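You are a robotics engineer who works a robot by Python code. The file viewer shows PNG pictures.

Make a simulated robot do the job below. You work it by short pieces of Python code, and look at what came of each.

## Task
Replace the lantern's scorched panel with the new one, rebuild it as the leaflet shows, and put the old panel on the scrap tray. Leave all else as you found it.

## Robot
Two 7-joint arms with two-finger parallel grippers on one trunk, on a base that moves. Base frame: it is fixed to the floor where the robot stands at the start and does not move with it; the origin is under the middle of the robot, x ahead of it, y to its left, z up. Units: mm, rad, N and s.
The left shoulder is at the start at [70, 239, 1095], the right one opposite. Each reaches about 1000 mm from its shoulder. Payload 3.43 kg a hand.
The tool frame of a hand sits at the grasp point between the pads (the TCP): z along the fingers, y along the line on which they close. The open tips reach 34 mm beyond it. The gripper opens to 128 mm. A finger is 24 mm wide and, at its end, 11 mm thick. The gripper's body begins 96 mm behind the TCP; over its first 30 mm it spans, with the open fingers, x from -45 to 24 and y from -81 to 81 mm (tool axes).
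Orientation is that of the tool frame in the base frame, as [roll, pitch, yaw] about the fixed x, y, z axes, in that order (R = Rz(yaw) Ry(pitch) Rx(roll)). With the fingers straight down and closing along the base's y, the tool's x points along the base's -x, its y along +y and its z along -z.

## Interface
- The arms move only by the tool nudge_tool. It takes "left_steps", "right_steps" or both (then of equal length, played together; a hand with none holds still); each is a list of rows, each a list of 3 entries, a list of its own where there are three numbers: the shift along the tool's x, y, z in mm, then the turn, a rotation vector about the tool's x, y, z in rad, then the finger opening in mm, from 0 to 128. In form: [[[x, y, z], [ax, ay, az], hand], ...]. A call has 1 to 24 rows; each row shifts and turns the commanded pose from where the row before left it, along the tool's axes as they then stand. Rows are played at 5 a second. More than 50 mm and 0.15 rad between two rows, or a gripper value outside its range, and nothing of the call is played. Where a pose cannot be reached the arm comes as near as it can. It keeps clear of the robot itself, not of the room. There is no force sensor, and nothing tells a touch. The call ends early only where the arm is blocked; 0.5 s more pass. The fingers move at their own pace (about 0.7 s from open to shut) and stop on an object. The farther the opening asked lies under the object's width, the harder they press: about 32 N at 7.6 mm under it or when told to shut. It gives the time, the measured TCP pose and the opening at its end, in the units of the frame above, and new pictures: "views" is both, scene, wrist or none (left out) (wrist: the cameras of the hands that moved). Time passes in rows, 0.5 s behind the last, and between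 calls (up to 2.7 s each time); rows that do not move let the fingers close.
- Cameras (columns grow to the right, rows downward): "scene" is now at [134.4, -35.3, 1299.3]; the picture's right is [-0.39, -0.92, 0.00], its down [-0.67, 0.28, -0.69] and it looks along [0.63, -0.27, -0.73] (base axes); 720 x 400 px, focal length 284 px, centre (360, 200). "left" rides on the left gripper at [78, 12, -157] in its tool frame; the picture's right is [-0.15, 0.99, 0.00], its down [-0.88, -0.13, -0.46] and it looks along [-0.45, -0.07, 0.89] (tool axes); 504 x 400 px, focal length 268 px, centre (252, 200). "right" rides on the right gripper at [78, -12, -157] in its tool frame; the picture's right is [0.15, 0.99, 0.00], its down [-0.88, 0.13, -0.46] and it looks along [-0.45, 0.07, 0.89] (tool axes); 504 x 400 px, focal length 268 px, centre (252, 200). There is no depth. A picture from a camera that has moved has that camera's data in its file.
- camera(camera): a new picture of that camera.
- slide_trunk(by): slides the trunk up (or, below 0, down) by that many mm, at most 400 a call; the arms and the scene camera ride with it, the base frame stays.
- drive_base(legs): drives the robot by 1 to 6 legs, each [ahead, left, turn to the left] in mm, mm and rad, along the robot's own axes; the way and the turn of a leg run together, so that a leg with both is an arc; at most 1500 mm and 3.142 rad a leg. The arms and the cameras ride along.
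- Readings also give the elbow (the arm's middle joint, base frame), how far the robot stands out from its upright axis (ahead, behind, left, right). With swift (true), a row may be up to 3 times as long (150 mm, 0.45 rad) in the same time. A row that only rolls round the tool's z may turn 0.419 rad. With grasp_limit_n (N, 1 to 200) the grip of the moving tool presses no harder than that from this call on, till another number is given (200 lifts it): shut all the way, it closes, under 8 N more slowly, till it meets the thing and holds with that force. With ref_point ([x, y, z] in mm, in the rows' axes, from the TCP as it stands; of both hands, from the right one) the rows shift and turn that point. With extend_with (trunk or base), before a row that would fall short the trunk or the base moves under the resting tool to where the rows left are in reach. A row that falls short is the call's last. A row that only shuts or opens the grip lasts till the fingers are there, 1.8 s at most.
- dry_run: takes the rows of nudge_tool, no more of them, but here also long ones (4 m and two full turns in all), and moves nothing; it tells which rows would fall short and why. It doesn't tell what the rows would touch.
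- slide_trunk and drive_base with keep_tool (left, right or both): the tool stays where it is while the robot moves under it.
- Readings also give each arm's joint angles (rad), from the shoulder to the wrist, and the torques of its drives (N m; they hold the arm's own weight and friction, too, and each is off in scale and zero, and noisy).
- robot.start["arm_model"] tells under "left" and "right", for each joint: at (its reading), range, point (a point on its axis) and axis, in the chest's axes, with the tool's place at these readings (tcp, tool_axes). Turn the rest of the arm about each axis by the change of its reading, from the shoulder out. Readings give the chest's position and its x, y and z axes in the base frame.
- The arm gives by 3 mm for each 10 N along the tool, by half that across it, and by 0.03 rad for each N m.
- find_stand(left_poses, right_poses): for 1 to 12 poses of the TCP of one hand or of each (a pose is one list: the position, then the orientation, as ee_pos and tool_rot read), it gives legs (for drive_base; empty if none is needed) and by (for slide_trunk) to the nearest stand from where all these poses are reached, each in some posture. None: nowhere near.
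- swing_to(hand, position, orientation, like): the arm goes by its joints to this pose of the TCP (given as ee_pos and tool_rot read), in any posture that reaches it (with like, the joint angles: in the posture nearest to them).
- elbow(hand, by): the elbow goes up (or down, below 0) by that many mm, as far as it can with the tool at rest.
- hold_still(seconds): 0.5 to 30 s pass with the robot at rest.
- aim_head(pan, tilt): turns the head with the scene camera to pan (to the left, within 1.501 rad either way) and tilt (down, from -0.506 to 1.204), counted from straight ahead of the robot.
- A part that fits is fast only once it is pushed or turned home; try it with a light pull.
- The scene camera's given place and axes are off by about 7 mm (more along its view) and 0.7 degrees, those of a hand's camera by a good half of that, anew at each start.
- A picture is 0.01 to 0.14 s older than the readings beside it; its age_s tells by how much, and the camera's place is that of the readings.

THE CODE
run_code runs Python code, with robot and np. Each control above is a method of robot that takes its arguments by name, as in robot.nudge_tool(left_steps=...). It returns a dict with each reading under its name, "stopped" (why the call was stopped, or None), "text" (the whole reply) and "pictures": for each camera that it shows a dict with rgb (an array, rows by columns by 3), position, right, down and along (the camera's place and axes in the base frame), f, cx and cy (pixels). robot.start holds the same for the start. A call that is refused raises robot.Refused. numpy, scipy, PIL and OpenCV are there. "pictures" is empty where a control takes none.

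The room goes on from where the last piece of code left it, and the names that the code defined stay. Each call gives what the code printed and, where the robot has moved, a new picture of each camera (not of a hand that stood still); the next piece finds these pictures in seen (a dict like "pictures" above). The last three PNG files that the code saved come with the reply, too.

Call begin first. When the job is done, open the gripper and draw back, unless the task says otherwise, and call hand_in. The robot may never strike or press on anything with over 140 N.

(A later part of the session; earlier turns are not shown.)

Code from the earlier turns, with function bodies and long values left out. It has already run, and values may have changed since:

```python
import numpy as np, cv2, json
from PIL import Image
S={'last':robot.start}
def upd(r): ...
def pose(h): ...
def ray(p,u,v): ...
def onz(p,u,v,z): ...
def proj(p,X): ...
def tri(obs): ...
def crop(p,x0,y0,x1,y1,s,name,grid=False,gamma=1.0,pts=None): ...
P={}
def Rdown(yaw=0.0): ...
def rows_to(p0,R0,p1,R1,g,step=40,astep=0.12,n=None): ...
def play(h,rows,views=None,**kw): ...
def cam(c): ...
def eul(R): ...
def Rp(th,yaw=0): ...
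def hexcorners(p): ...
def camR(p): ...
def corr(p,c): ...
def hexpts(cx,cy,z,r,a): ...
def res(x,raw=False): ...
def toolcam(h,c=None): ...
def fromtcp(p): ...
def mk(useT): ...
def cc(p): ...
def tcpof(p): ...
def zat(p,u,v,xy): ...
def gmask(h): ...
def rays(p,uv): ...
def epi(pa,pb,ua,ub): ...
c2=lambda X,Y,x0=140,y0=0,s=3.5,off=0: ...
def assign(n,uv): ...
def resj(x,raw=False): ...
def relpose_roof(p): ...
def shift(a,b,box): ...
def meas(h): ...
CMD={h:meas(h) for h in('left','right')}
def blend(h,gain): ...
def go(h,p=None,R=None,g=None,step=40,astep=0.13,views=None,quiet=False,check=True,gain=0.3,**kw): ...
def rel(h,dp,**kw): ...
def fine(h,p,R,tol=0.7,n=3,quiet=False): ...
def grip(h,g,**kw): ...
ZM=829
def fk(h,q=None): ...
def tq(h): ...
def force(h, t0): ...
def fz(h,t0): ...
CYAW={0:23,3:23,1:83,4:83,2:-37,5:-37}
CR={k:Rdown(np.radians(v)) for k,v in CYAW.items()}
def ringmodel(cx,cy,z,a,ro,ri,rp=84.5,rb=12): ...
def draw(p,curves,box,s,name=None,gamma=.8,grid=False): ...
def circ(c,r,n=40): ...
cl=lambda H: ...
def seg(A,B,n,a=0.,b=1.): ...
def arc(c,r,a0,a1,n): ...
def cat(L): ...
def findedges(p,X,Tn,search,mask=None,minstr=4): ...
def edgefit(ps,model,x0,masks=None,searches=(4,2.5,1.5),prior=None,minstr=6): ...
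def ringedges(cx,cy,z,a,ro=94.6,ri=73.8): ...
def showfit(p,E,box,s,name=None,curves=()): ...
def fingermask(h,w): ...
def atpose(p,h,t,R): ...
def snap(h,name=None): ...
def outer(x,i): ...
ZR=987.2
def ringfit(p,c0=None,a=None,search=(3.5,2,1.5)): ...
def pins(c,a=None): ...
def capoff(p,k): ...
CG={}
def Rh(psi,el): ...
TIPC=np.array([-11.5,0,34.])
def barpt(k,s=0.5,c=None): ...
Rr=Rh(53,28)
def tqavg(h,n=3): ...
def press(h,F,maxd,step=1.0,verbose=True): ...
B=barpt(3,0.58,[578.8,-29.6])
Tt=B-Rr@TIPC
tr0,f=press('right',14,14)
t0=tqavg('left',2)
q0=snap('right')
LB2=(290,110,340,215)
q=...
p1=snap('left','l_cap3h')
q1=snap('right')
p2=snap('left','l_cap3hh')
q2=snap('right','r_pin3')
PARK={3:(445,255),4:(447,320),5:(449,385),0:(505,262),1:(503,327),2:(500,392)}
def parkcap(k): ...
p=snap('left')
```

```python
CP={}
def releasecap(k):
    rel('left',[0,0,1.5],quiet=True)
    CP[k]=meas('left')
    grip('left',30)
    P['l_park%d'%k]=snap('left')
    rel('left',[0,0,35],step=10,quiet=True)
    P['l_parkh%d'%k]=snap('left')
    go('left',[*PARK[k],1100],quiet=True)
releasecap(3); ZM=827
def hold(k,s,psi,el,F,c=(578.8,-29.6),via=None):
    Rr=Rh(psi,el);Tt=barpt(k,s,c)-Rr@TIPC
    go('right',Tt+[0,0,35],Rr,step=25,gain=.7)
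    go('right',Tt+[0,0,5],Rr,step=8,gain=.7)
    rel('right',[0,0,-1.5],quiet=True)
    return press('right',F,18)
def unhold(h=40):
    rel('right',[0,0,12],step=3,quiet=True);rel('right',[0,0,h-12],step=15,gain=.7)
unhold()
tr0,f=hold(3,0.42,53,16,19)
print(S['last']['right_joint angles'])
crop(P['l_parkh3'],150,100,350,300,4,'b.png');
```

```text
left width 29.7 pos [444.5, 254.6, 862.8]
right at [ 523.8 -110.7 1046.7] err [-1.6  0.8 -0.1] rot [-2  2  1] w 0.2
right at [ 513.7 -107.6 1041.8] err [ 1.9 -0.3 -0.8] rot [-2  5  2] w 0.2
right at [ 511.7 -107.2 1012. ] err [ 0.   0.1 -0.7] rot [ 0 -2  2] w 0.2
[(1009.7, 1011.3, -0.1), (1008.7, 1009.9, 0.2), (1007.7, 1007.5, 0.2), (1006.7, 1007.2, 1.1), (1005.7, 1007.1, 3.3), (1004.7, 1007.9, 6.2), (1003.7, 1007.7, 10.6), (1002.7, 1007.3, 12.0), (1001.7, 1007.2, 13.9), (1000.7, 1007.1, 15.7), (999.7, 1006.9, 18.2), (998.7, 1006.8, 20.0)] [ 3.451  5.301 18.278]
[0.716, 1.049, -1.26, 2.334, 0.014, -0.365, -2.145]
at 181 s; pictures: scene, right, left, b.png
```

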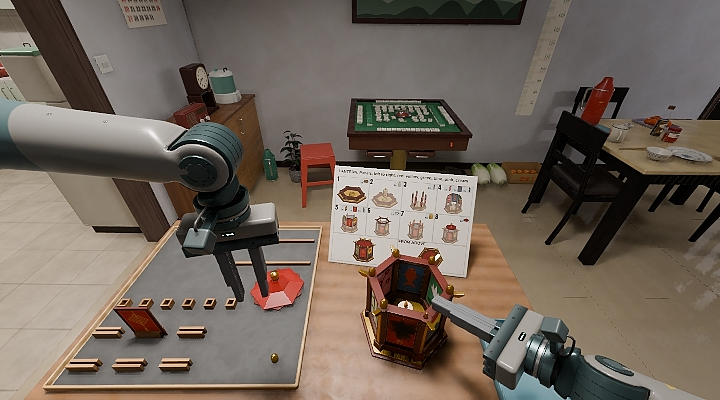

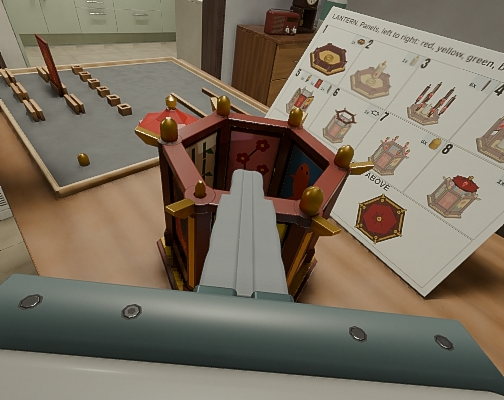

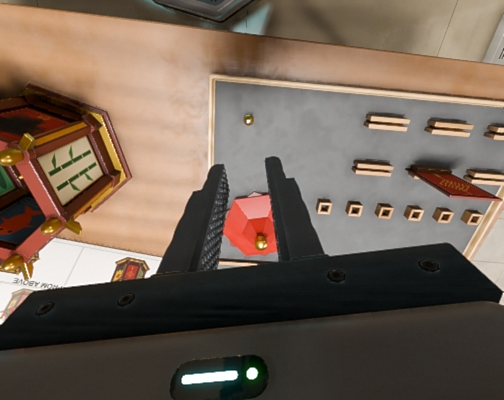

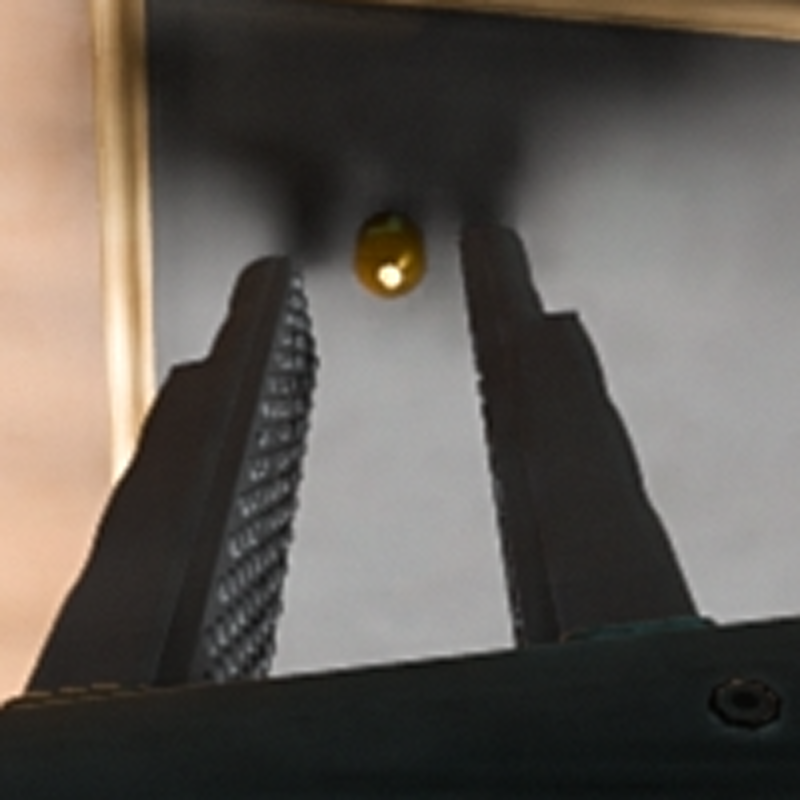

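```python
def ease(h,t0):
    for i in range(2):
        f=force(h,t0)
        if np.hypot(f[0],f[1])<2:break
        rel(h,[f[0]*0.25,f[1]*0.25,0],quiet=True)
    print('hold force',force(h,t0).round(1))
ease('right',tr0)
CYAW.update({4:-97,1:-97});CR={k:Rdown(np.radians(v)) for k,v in CYAW.items()}
LCe=np.array([578.6,-29.7])
def approachcap(k):
    go('left',[*pins(LCe)[k][:2],1110],CR[k],g=28,quiet=True)
    go('left',[*pins(LCe)[k][:2],1055],CR[k],step=20,gain=.7,quiet=True)
    p=snap('left');o,x,E=capoff(p,k)
    assert np.linalg.norm(x-LCe)<4 and E[0][2].sum()>15
    go('left',[*((pins(x)[k]+pins(LCe)[k])[:2]/2),1024],CR[k],step=10,gain=0.7)
    for i in range(3):
        p=snap('left');o,x,E=capoff(p,k)
        if abs(o[1]-0.4)<0.5 and abs(o[0]+0.5)<1 and abs(o[2]-37)<1.2:break
        assert np.abs(o[:2]).max()<4
        rel('left',p['R']@[o[0]+0.5,o[1]-0.4,o[2]-37],quiet=True)
    return showfit(p,E[0],(170,110,330,250),5,None,[circ(c,11.5) for c in pins(x)]+[circ(c,7.5) for c in pins(x)])
def pullcap(k,box):
    t0=tqavg('left',2)
    grip('left',0,grasp_limit_n=32)
    assert 13<S['last']['left_gripper_width']<17
    CG[k]=meas('left');p=snap('left','l_cap%dg'%k)
    q0=snap('right');out=[];fmax=0
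    for i in range(8):
        rel('left',[0,0,1.2],quiet=True);q=snap('right');sh=shift(q0,q,box)[0]
        f=force('left',t0);out.append((round(float(pose('left')[0][2]),1),round(float(f[2]),1),sh.round(1).tolist()))
        if np.abs(sh).max()>1.5 or f[2]<-16: print(out);raise RuntimeError('lantern moves')
        if pose('left')[0][2]>CG[k][0][2]+4 and f[2]>-3:break
    print(out)
    rel('left',[0,0,16],step=4,quiet=True)
    rel('left',[0,0,40],step=20,quiet=True)
    return crop(snap('left','l_cap%dhh'%k),170,110,330,250,5,None,gamma=.8)
a=approachcap(2)
b=pullcap(2,(285,150,335,240))
Image.fromarray(np.hstack([a,b])).save('a.png')
```

```text
hold force [ 0.4  1.2 20.3]
ring [577.68 -29.1 ] e 0.11 n 60 pin foot in tool [ 1.72  1.46 68.17]
left at [ 511.4   21.3 1024.3] err [ 0.5 -0.1  0.3] rot [ 2 -2 -1] w 27.9
ring [578.99 -29.33] e 0.07 n 41 pin foot in tool [-0.2   0.23 37.12]
left width 15.0 pos [511.7, 21.9, 1025.1]
[(1025.1, -3.6, [-0.0, -0.0]), (1027.4, 0.1, [-0.2, 0.0]), (1027.4, -1.8, [-0.2, -0.0]), (1028.2, 0.7, [-0.2, -0.0]), (1028.4, -1.1, [-0.2, -0.0]), (1031.8, -1.1, [-0.2, -0.0])]
at 193 s; pictures: scene, left, a.png
```

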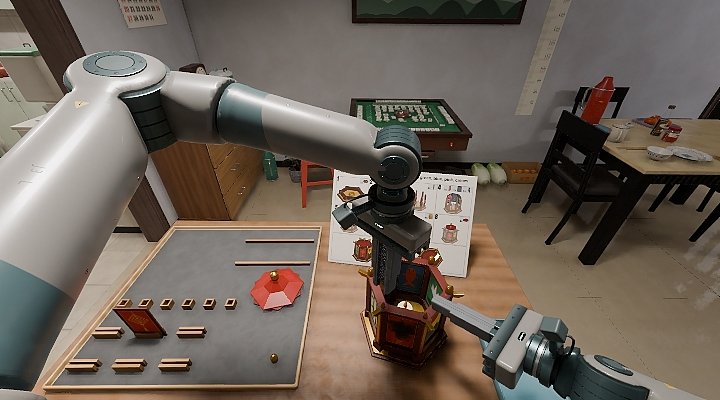

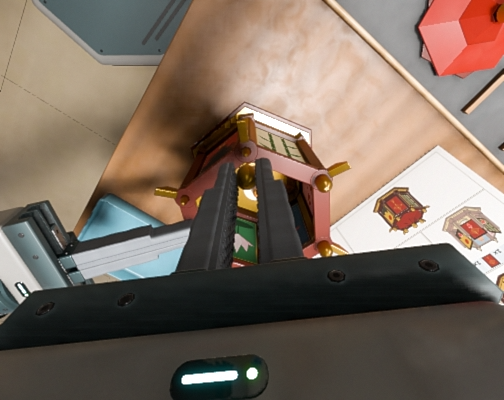

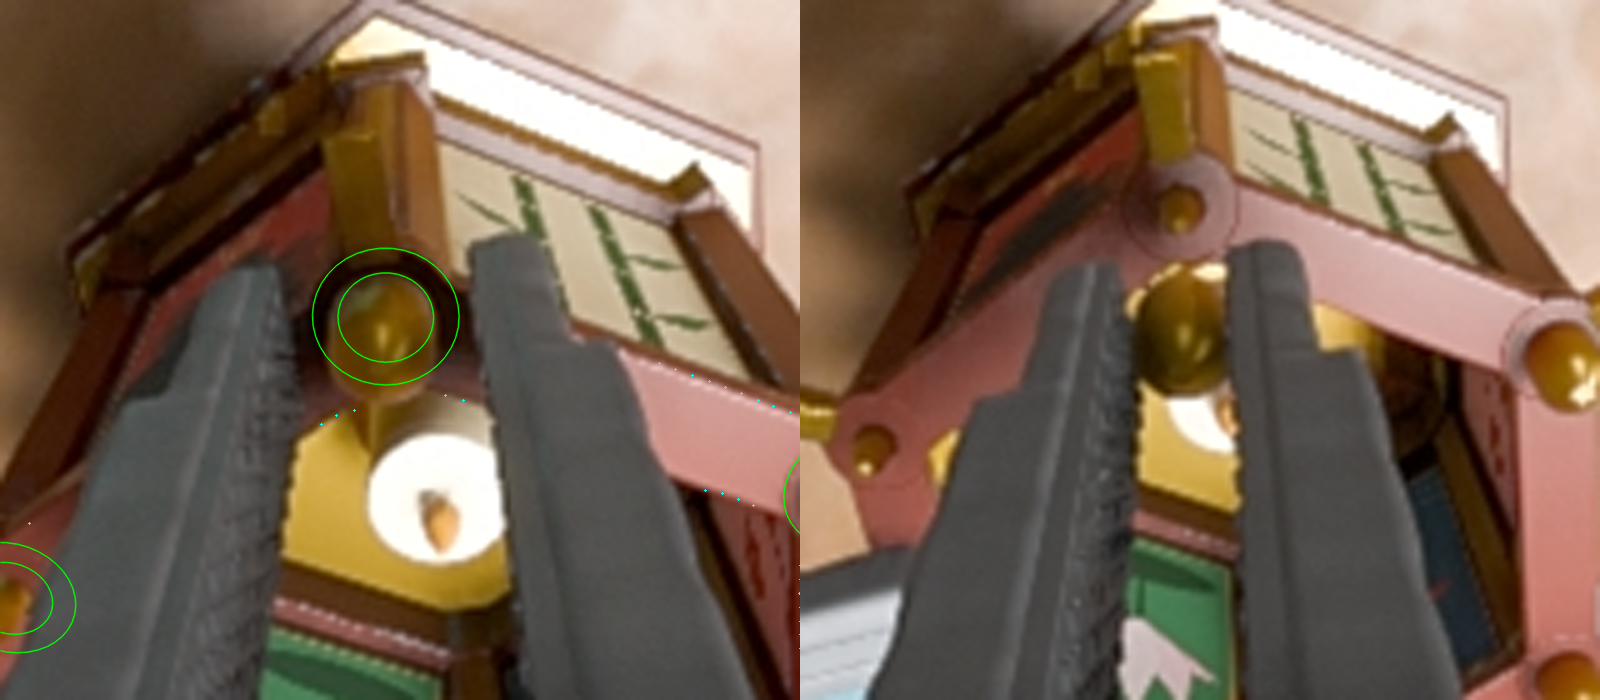

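```python
parkcap(2);releasecap(2)
a=approachcap(5)
b=pullcap(5,(160,110,225,220))
parkcap(5);releasecap(5)
Image.fromarray(np.vstack([np.hstack([a,b]),np.hstack([crop(P['l_parkh%d'%k],170,110,330,250,5,None) for k in(2,5)])])).save('a.png')
```

```text
[(867.6, 867.9, 0.8), (866.6, 866.9, 0.9), (865.6, 865.2, 0.7), (864.6, 864.3, 1.0), (863.6, 862.9, 1.2), (862.6, 862.9, 0.8), (861.6, 862.9, 3.3)] [-0.918  1.049  4.565]
left width 29.8 pos [500.7, 392.5, 863.3]
ring [579.7  -29.59] e 0.16 n 131 pin foot in tool [-1.3   0.61 68.63]
left at [ 646.2  -80.9 1024.7] err [-0.2 -0.5  0.7] rot [-1 -1  1] w 28.3
ring [579.22 -30.87] e 0.23 n 129 pin foot in tool [-0.59 -0.43 37.52]
ring [579.16 -31.01] e 0.23 n 130 pin foot in tool [-0.62 -0.29 37.45]
ring [579.19 -30.13] e 0.19 n 126 pin foot in tool [-0.4   1.24 36.16]
left width 14.8 pos [645.7, -81.3, 1023.3]
[(1023.3, -3.4, [0.0, 0.0]), (1023.5, -5.2, [-0.0, 0.1]), (1026.4, -1.2, [0.0, 0.0]), (1027.4, -1.4, [0.0, 0.0])]
[(866.2, 867.2, 0.0), (865.2, 866.2, 0.4), (864.2, 863.9, 1.3), (863.2, 863.5, 0.9), (862.2, 862.6, -0.2), (861.2, 862.2, 0.9), (860.2, 862.2, 4.0)] [0.471 1.666 4.314]
left width 29.8 pos [449.6, 385.8, 862.7]
at 236 s; pictures: scene, left, a.png
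```

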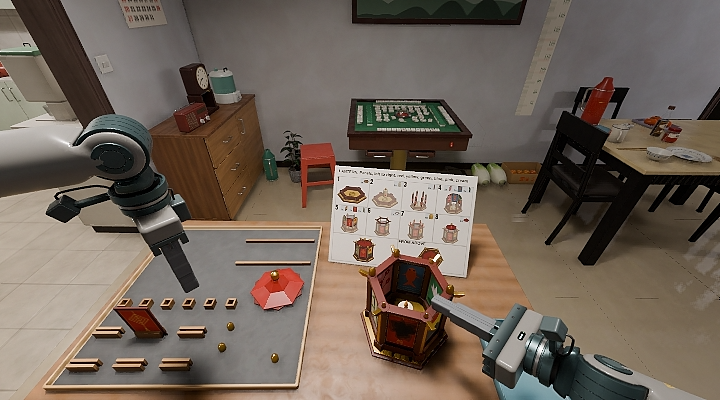

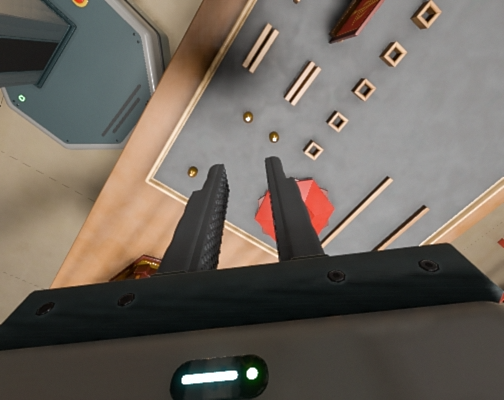

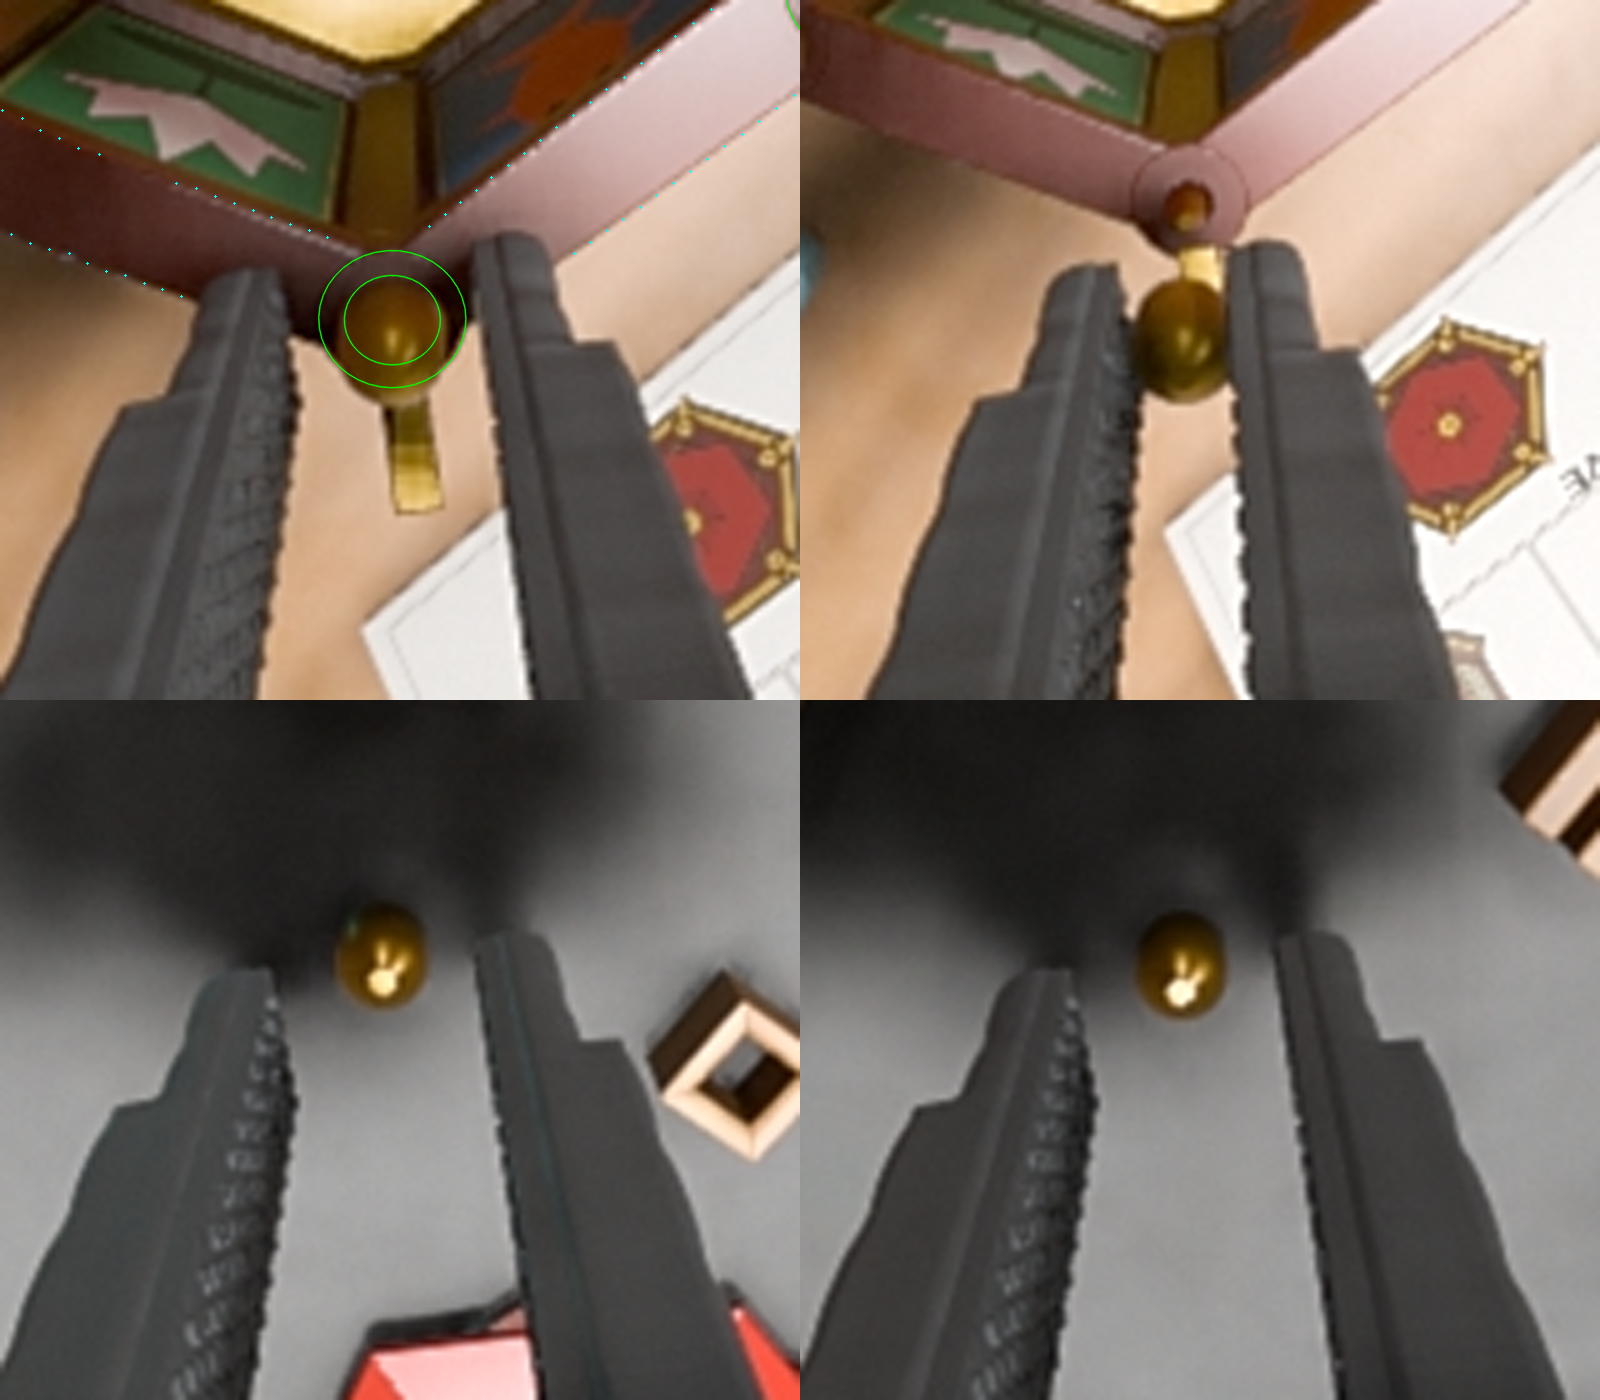

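```python
a=approachcap(4)
b=pullcap(4,(160,110,225,220))
parkcap(4);releasecap(4)
Image.fromarray(np.hstack([a,b])).save('a.png')
unhold(50)
Rr=Rh(85,20);Tt=barpt(5,0.45,LCe)-Rr@TIPC
print(robot.dry_run(right_steps=rows_to(*CMD['right'],Tt+[0,0,45],Rr,0))['text'])
```

```text
ring [579.12 -30.67] e 0.28 n 130 pin foot in tool [-1.18  1.65 66.48]
left at [ 569.2 -113.6 1023.5] err [ 0.7  0.1 -0.5] rot [ 4 -1 -3] w 28.2
ring [579.57 -29.7 ] e 0.2 n 123 pin foot in tool [ 0.22 -0.07 36.28]
left width 14.9 pos [570.1, -113.0, 1023.4]
[(1023.4, -3.2, [0.0, 0.0]), (1025.7, -1.4, [-0.2, 0.0]), (1025.7, -2.3, [-0.2, 0.0]), (1028.2, -1.4, [-0.1, 0.0])]
[(867.5, 868.7, 0.1), (866.5, 866.7, 1.1), (865.5, 866.6, 0.8), (864.5, 865.6, 0.6), (863.5, 864.2, 0.4), (862.5, 863.0, 1.6), (861.5, 862.2, 0.4), (860.5, 861.9, 0.6), (859.5, 861.9, 1.4), (858.5, 861.8, 5.6)] [-0.225  0.761  6.142]
left width 29.8 pos [447.5, 320.8, 860.3]
right at [ 512.8 -105.2 1048.6] err [ 0.2  0.7 -0. ] rot [ 1  1 -2] w 0.2
every row is in reach
at 266 s; pictures: scene, right, left, a.png
```

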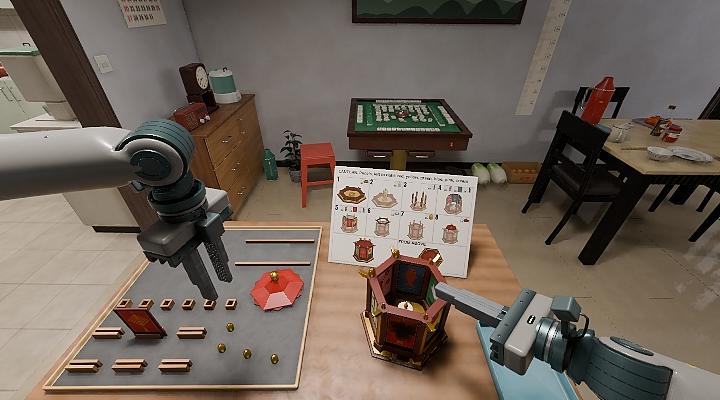

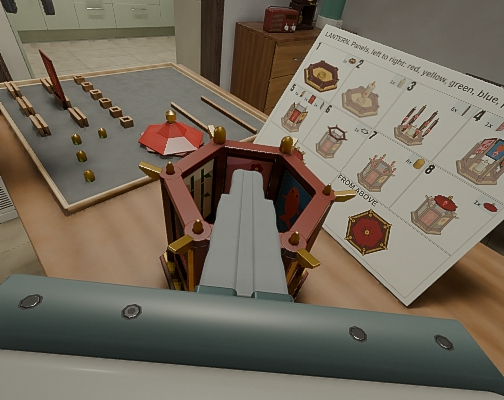

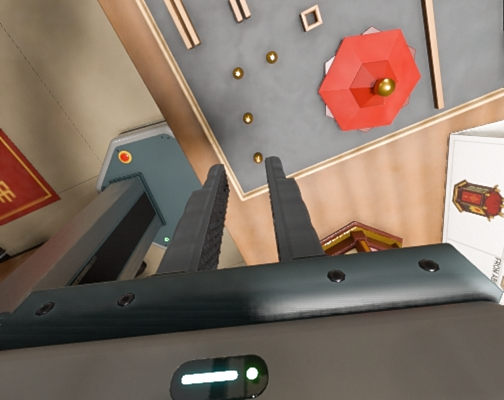

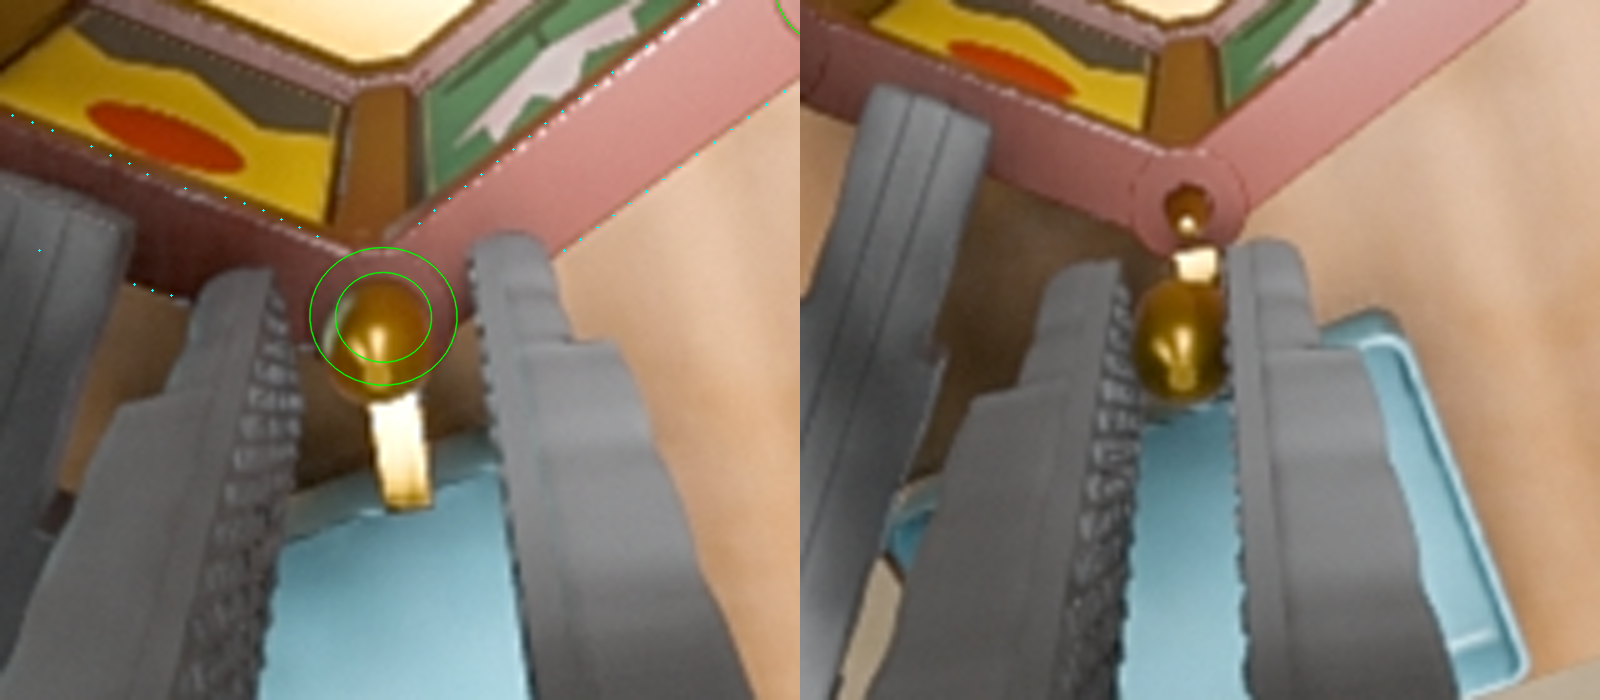

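```python
tr0,f=hold(5,0.45,85,28,18,c=LCe);ease('right',tr0)
q=snap('right');crop(q,120,60,380,300,4,'b.png',gamma=.7)
a=approachcap(0)
Image.fromarray(a).save('a.png')
```

```text
right at [ 647.8  -67.8 1049.2] err [-0.5 -0.4  0.8] rot [-2 -4  1] w 0.2
right at [ 649.4  -66.3 1018.2] err [ 1.1  1.  -0.2] rot [-2 -7 -1] w 0.2
[(1015.7, 1014.8, -0.2), (1014.7, 1014.4, -0.0), (1013.7, 1014.1, 0.2), (1012.7, 1014.1, -0.0), (1011.7, 1013.7, 2.4), (1010.7, 1013.6, 5.0), (1009.7, 1013.6, 6.1), (1008.7, 1012.9, 7.7), (1007.7, 1012.8, 10.0), (1006.7, 1012.7, 12.1), (1005.7, 1013.1, 13.6), (1004.7, 1013.0, 15.6), (1003.7, 1012.9, 18.9)] [-0.894  0.207 18.807]
hold force [-0.9  0.2 18.8]
ring [578.77 -28.7 ] e 0.34 n 137 pin foot in tool [ 0.83  0.22 66.82]
left at [ 656.4    3.6 1023.8] err [ 0.2  0.  -0.2] rot [-2 -1  0] w 27.9
ring [579.05 -29.74] e 0.47 n 126 pin foot in tool [ 0.04 -0.52 36.58]
ring [579.48 -29.45] e 0.36 n 131 pin foot in tool [-0.4   0.17 35.67]
ring [579.56 -29.26] e 0.36 n 124 pin foot in tool [-0.58  0.64 38.34]
at 285 s; pictures: scene, right, left, b.png, a.png
```

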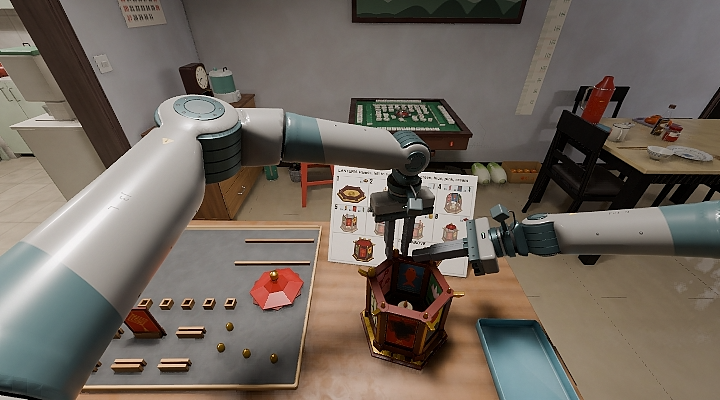

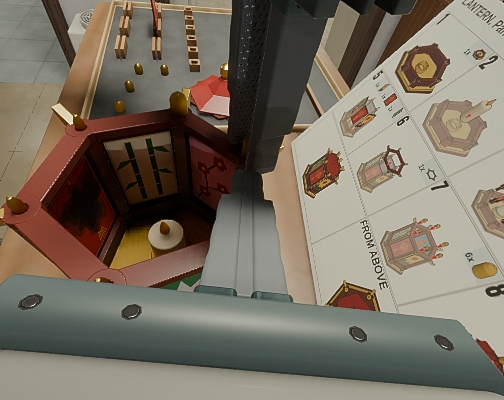

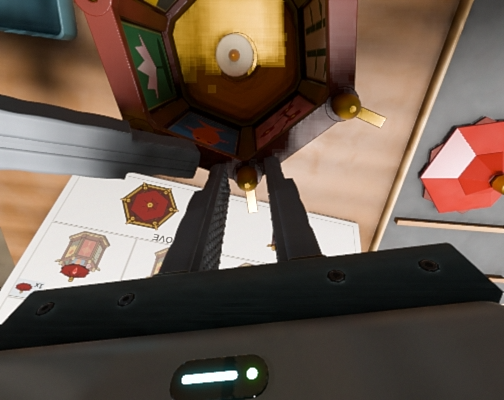

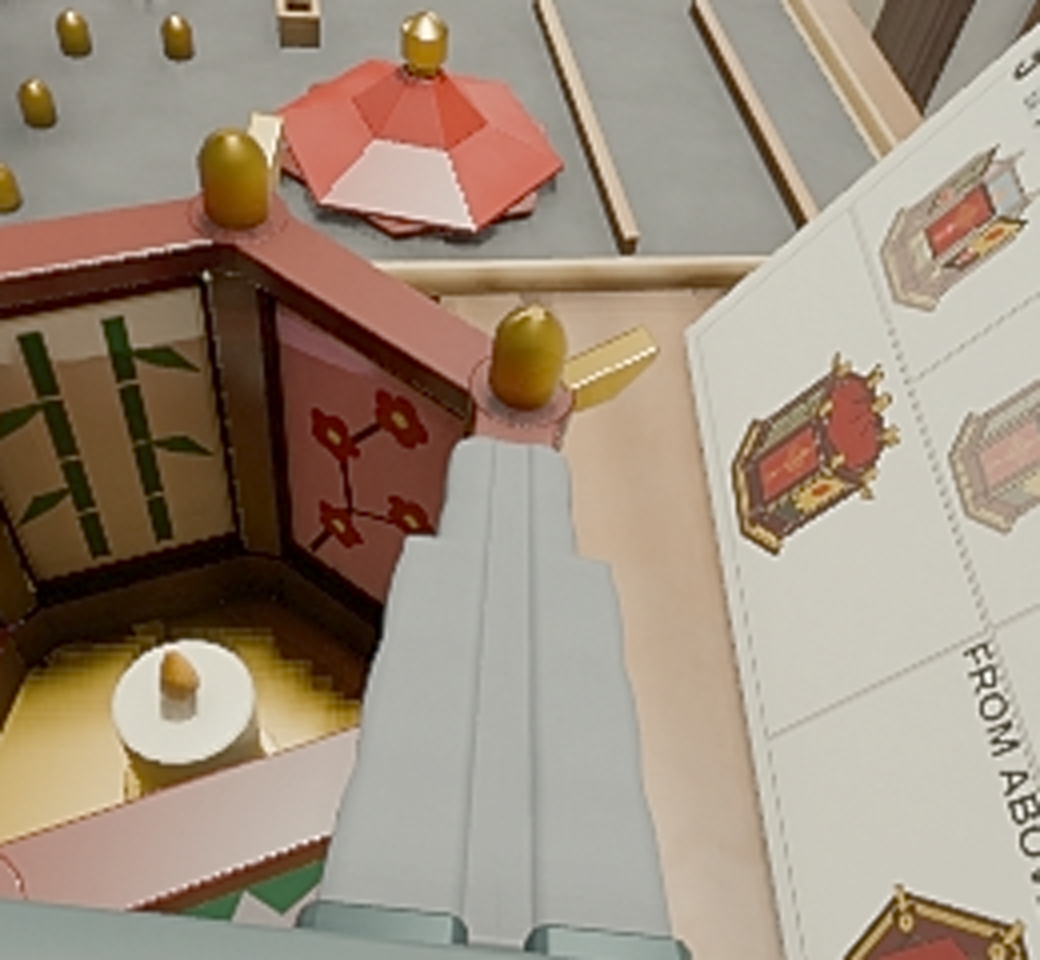

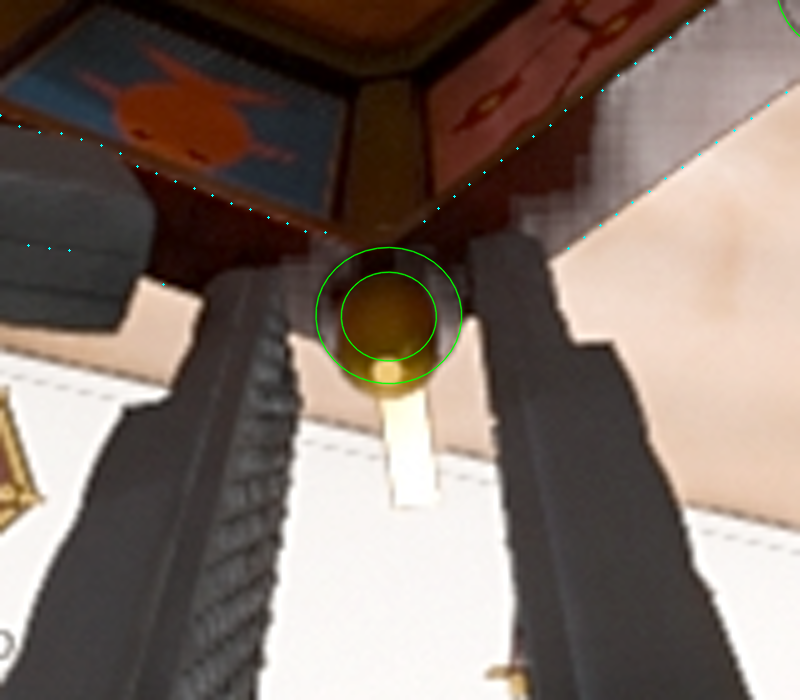

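```python
BX=(20,120,160,240)
b0=pullcap(0,BX)
parkcap(0);releasecap(0)
a=approachcap(1)
b=pullcap(1,(20,150,130,240))
parkcap(1);releasecap(1)
Image.fromarray(np.hstack([b0,b])).save('a.png')
```

```text
left width 15.2 pos [657.5, 3.1, 1023.5]
[(1023.5, -4.2, [-0.0, 0.0]), (1023.5, -7.3, [0.0, -0.0]), (1027.2, -1.6, [0.0, -0.1]), (1028.8, -2.0, [0.0, -0.1])]
[(866.5, 867.6, 1.0), (865.5, 864.6, 1.1), (864.5, 864.2, 0.8), (863.5, 863.5, 1.3), (862.5, 863.3, 1.4), (861.5, 861.6, 4.5)] [0.777 0.039 3.842]
left width 29.8 pos [506.3, 261.1, 861.9]
ring [579.32 -27.13] e 0.11 n 48 pin foot in tool [ 2.32 -0.5  67.21]
left at [ 589.1   56.4 1024.6] err [-0.2  1.2  0.6] rot [ 2  1 -4] w 28.1
ring [578.75 -28.26] e 0.18 n 38 pin foot in tool [-1.11  0.14 37.43]
left width 14.9 pos [590.2, 56.1, 1025.2]
[(1025.3, -4.2, [-0.0, -0.0]), (1023.0, -4.5, [-0.5, -0.1]), (1026.2, -6.2, [-2.8, -1.7])]
Traceback (most recent call last):
  File "code46", line 6, in <module>
    b=pullcap(1,(20,150,130,240))
  File "code42", line 32, in pullcap
    if np.abs(sh).max()>1.5 or f[2]<-16: print(out);raise RuntimeError('lantern moves')
                                                    ^^^^^^^^^^^^^^^^^^^^^^^^^^^^^^^^^^^
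RuntimeError: lantern moves
at 313 s; pictures: scene, left
```

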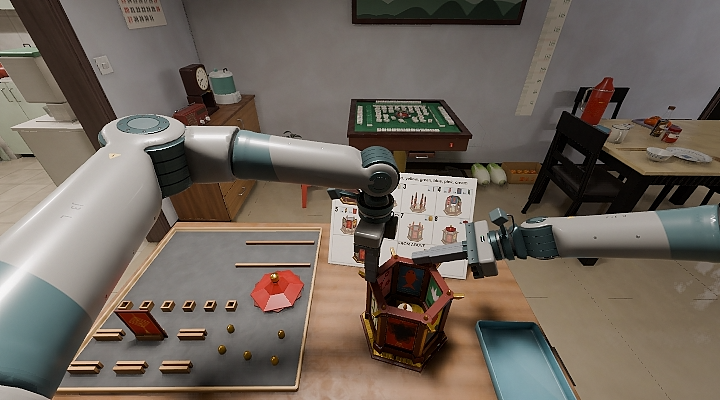

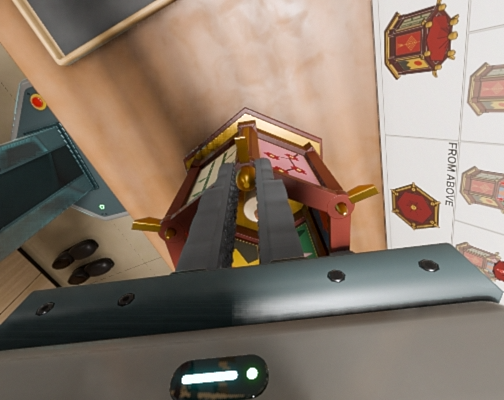

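```python
q=snap('right','r11');p=snap('left','l7')
print(force('right',tr0),pose('right'),pose('left')[0],CMD['left'][0])
Image.fromarray(np.hstack([crop(P['l_cap1g'],140,90,380,270,3.5,None,gamma=.7),crop(p,140,90,380,270,3.5,None,gamma=.7)])).save('a.png')
print(shift(P['l_cap1g'],p,(200,100,320,140)),shift(P['l_cap1g'],p,(315,185,375,240)),shift(P['l_cap1g'],p,(390,10,500,230)))
crop(q,0,60,300,300,5,'b.png',gamma=.6);
```

```text
[ 0.043  0.858 19.456] (array([ 649.1,  -66.5, 1012.5]), array([[ 0.038,  0.996,  0.077],
       [ 0.451, -0.086,  0.888],
       [ 0.892,  0.001, -0.453]])) [ 590.1   55.2 1026.2] [ 589.184   55.99  1028.043]
(array([ 0.028, -0.603]), 0.9920752576252386) (array([-0.406, -1.649]), 0.9948789283331002) (array([-0.713, -0.687]), 0.995858784999391)
at 313 s; pictures: a.png, b.png
```

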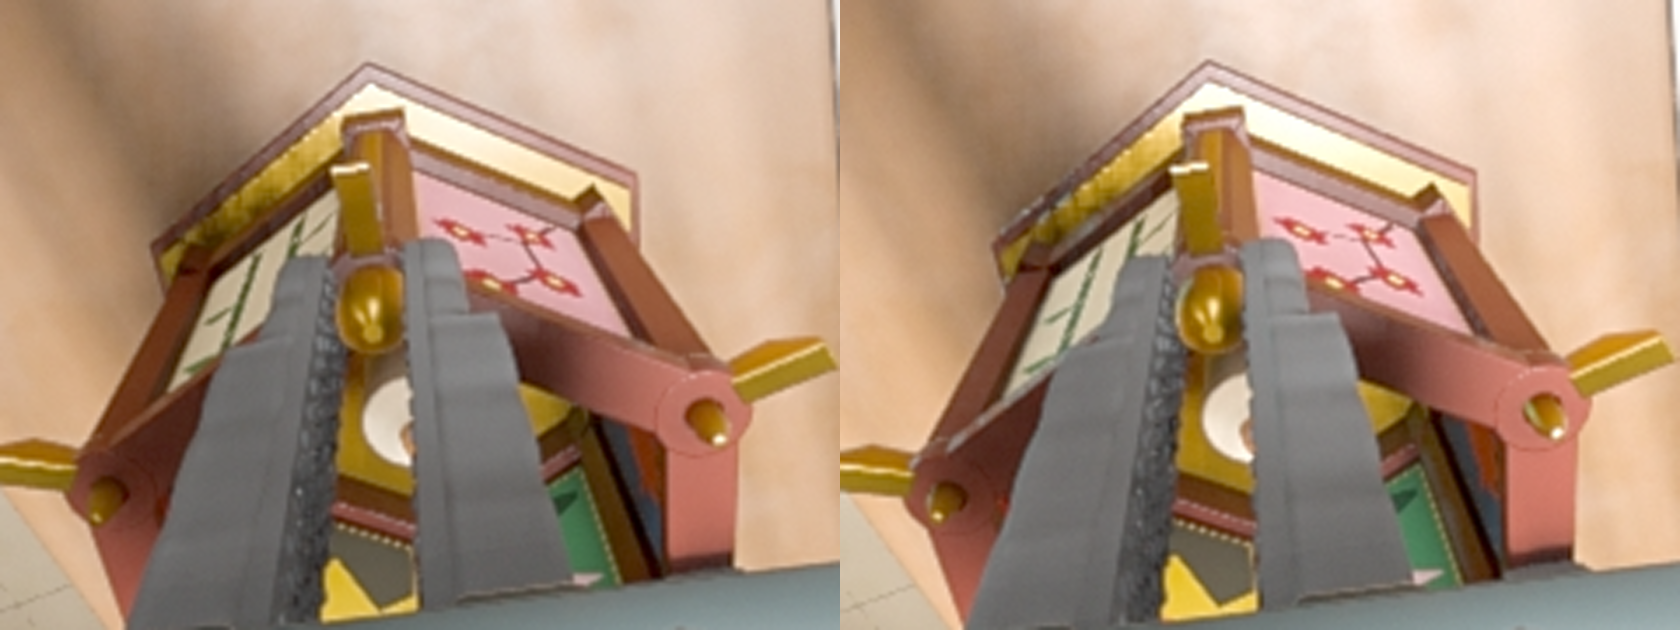

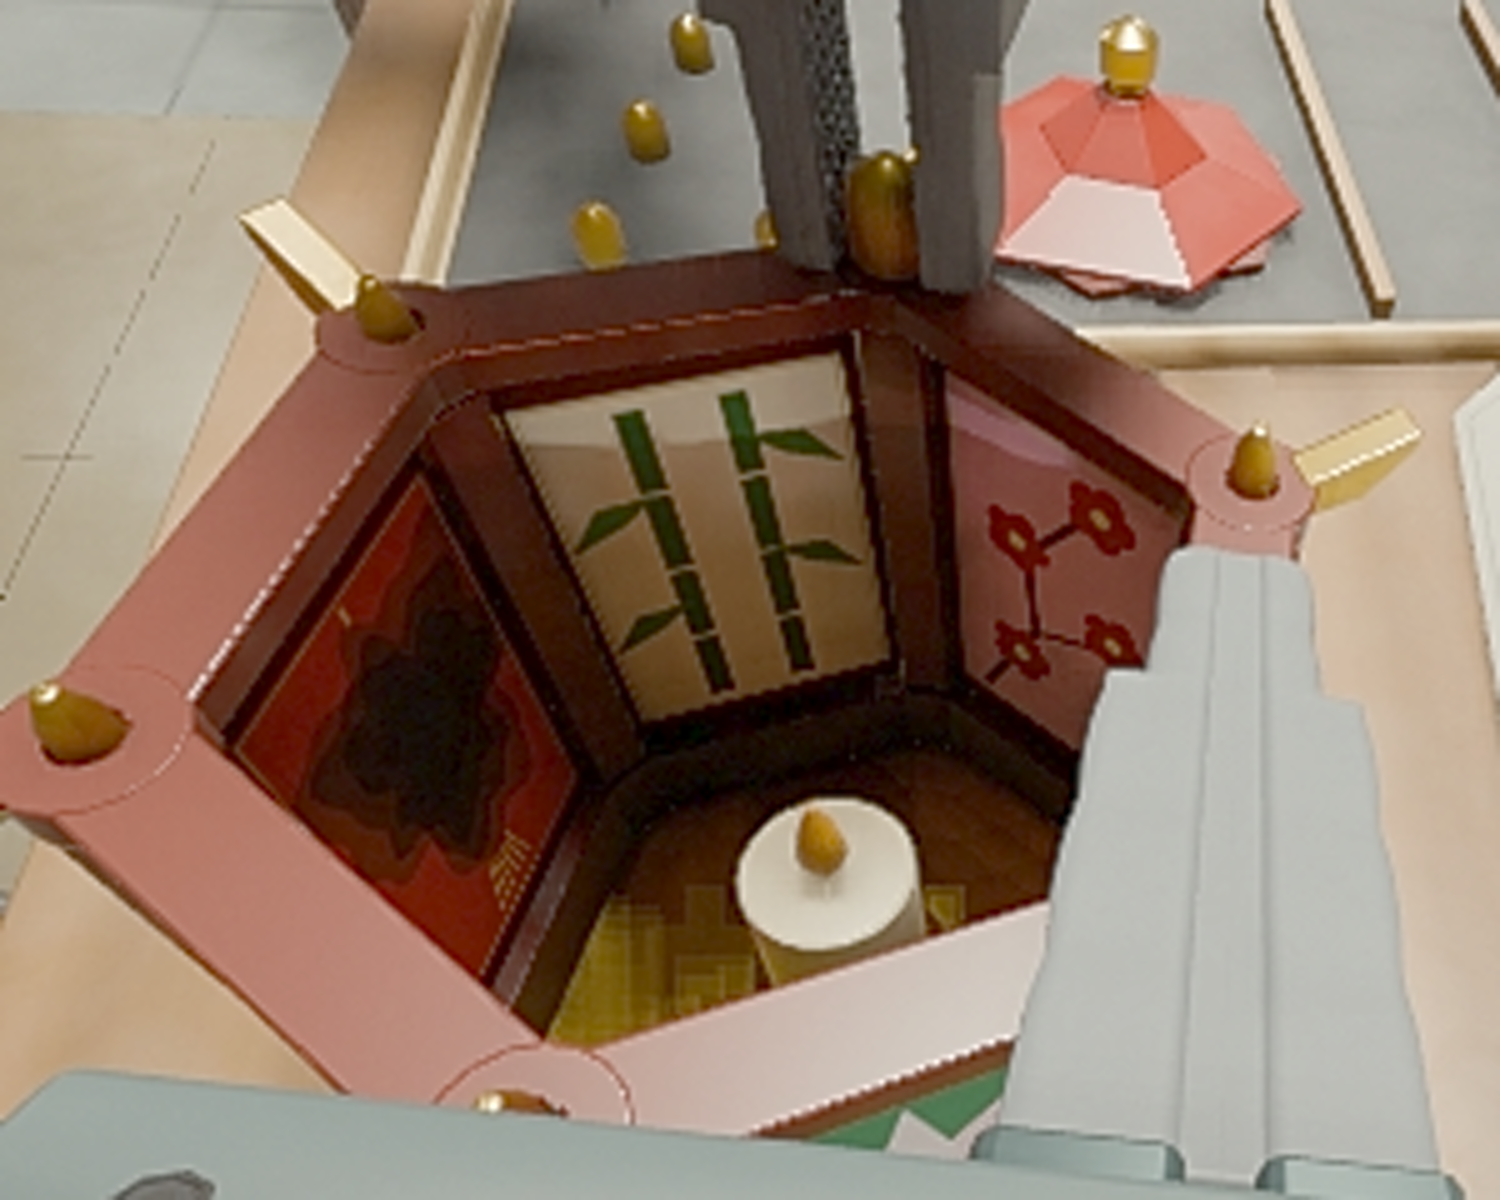

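```python
rel('left',[0,0,-4.4],step=1.1)
grip('left',28)
p=snap('left');o,x,E=capoff(p,1)
unhold(40)
tr0,f=hold(0,0.36,80,28,16,c=LCe);ease('right',tr0)
q=snap('right');p=snap('left');o,x,E=capoff(p,1)
Image.fromarray(np.hstack([crop(q,140,80,380,270,3.5,None,gamma=.7),crop(p,140,80,380,270,3.5,None,gamma=.7)])).save('a.png')
```

```text
left at [ 589.5   54.9 1024.3] err [ 0.3 -1.1  0.7] rot [ 2  1 -1] w 14.9
left width 28.1 pos [589.8, 55.3, 1024.3]
ring [578.95 -28.52] e 0.08 n 36 pin foot in tool [-0.19  0.35 36.8 ]
right at [ 648.9  -67.  1044.1] err [-0.2 -0.3  0.4] rot [1 8 0] w 0.2
right at [ 626.6   -2.1 1046.8] err [-1.1  0.8 -1.5] rot [ 1  1 -3] w 0.2
right at [ 629.5   -2.7 1018. ] err [ 1.8  0.2 -0.3] rot [ 0  1 -2] w 0.2
[(1015.6, 1015.9, -0.1), (1014.6, 1016.2, 0.2), (1013.6, 1014.2, -0.4), (1012.6, 1013.2, 0.6), (1011.6, 1013.8, 1.6), (1010.6, 1013.7, 4.5), (1009.6, 1013.6, 5.8), (1008.6, 1013.5, 8.3), (1007.6, 1013.4, 10.0), (1006.6, 1013.3, 12.5), (1005.6, 1013.3, 14.4), (1004.6, 1013.3, 16.6)] [-1.298 -1.44  17.096]
hold force [-1.3 -1.4 17.1]
ring [579.34 -26.53] e 0.34 n 38 pin foot in tool [ 3.11 -0.04 36.48]
at 325 s; pictures: scene, right, left, a.png
```

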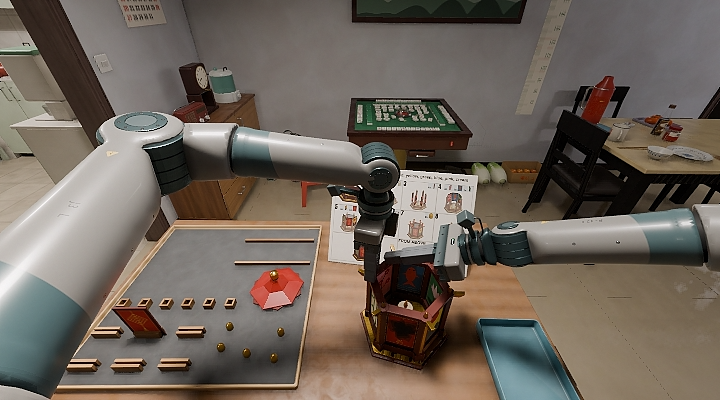

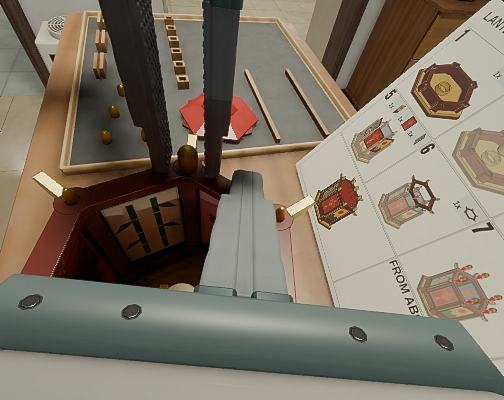

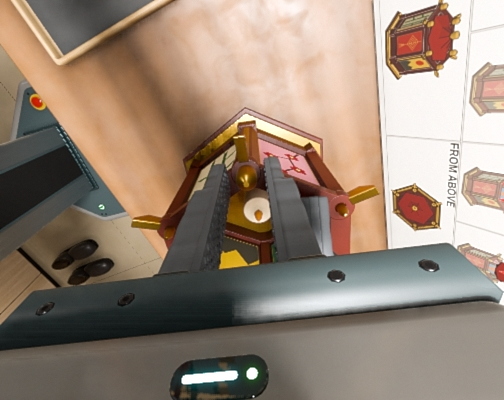

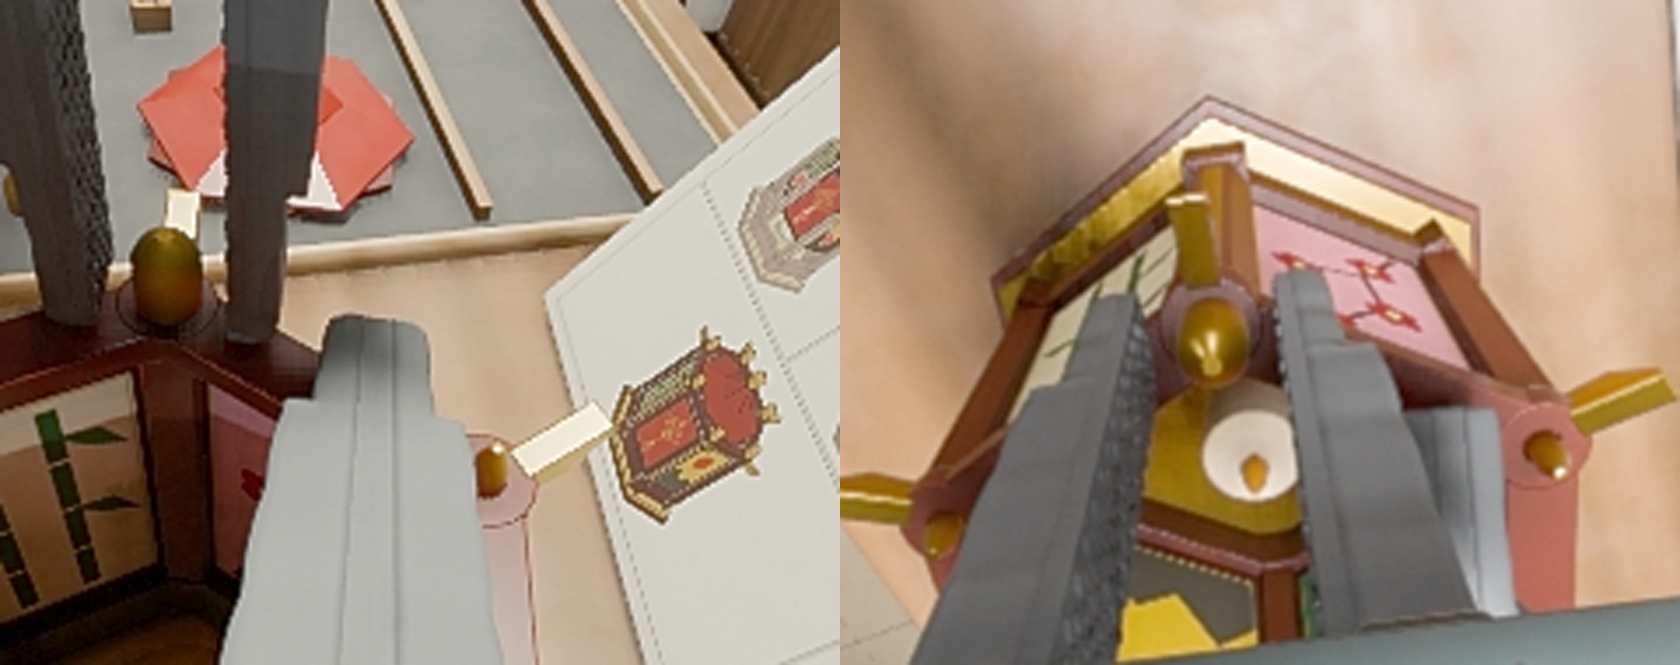

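```python
b=pullcap(1,(30,185,190,265))
parkcap(1);releasecap(1)
unhold(50)
Image.fromarray(b).save('a.png')
```

```text
left width 15.0 pos [589.4, 55.9, 1024.0]
[(1024.0, -4.4, [-0.0, -0.0]), (1024.0, -6.6, [-0.5, 0.2]), (1027.2, -1.5, [-0.4, 0.0]), (1028.7, -1.2, [-0.4, -0.0])]
[(866.3, 866.2, -0.3), (865.3, 865.4, 0.5), (864.3, 864.9, -0.6), (863.3, 864.6, 0.3), (862.3, 862.9, 0.4), (861.3, 862.5, 0.7), (860.3, 862.4, 3.6)] [-0.664 -0.355  4.05 ]
left width 30.1 pos [503.0, 325.9, 862.9]
right at [ 629.3   -3.7 1054.4] err [ 0.3 -0.9 -0.1] rot [-1  0  0] w 0.2
at 349 s; pictures: scene, right, left, a.png
```

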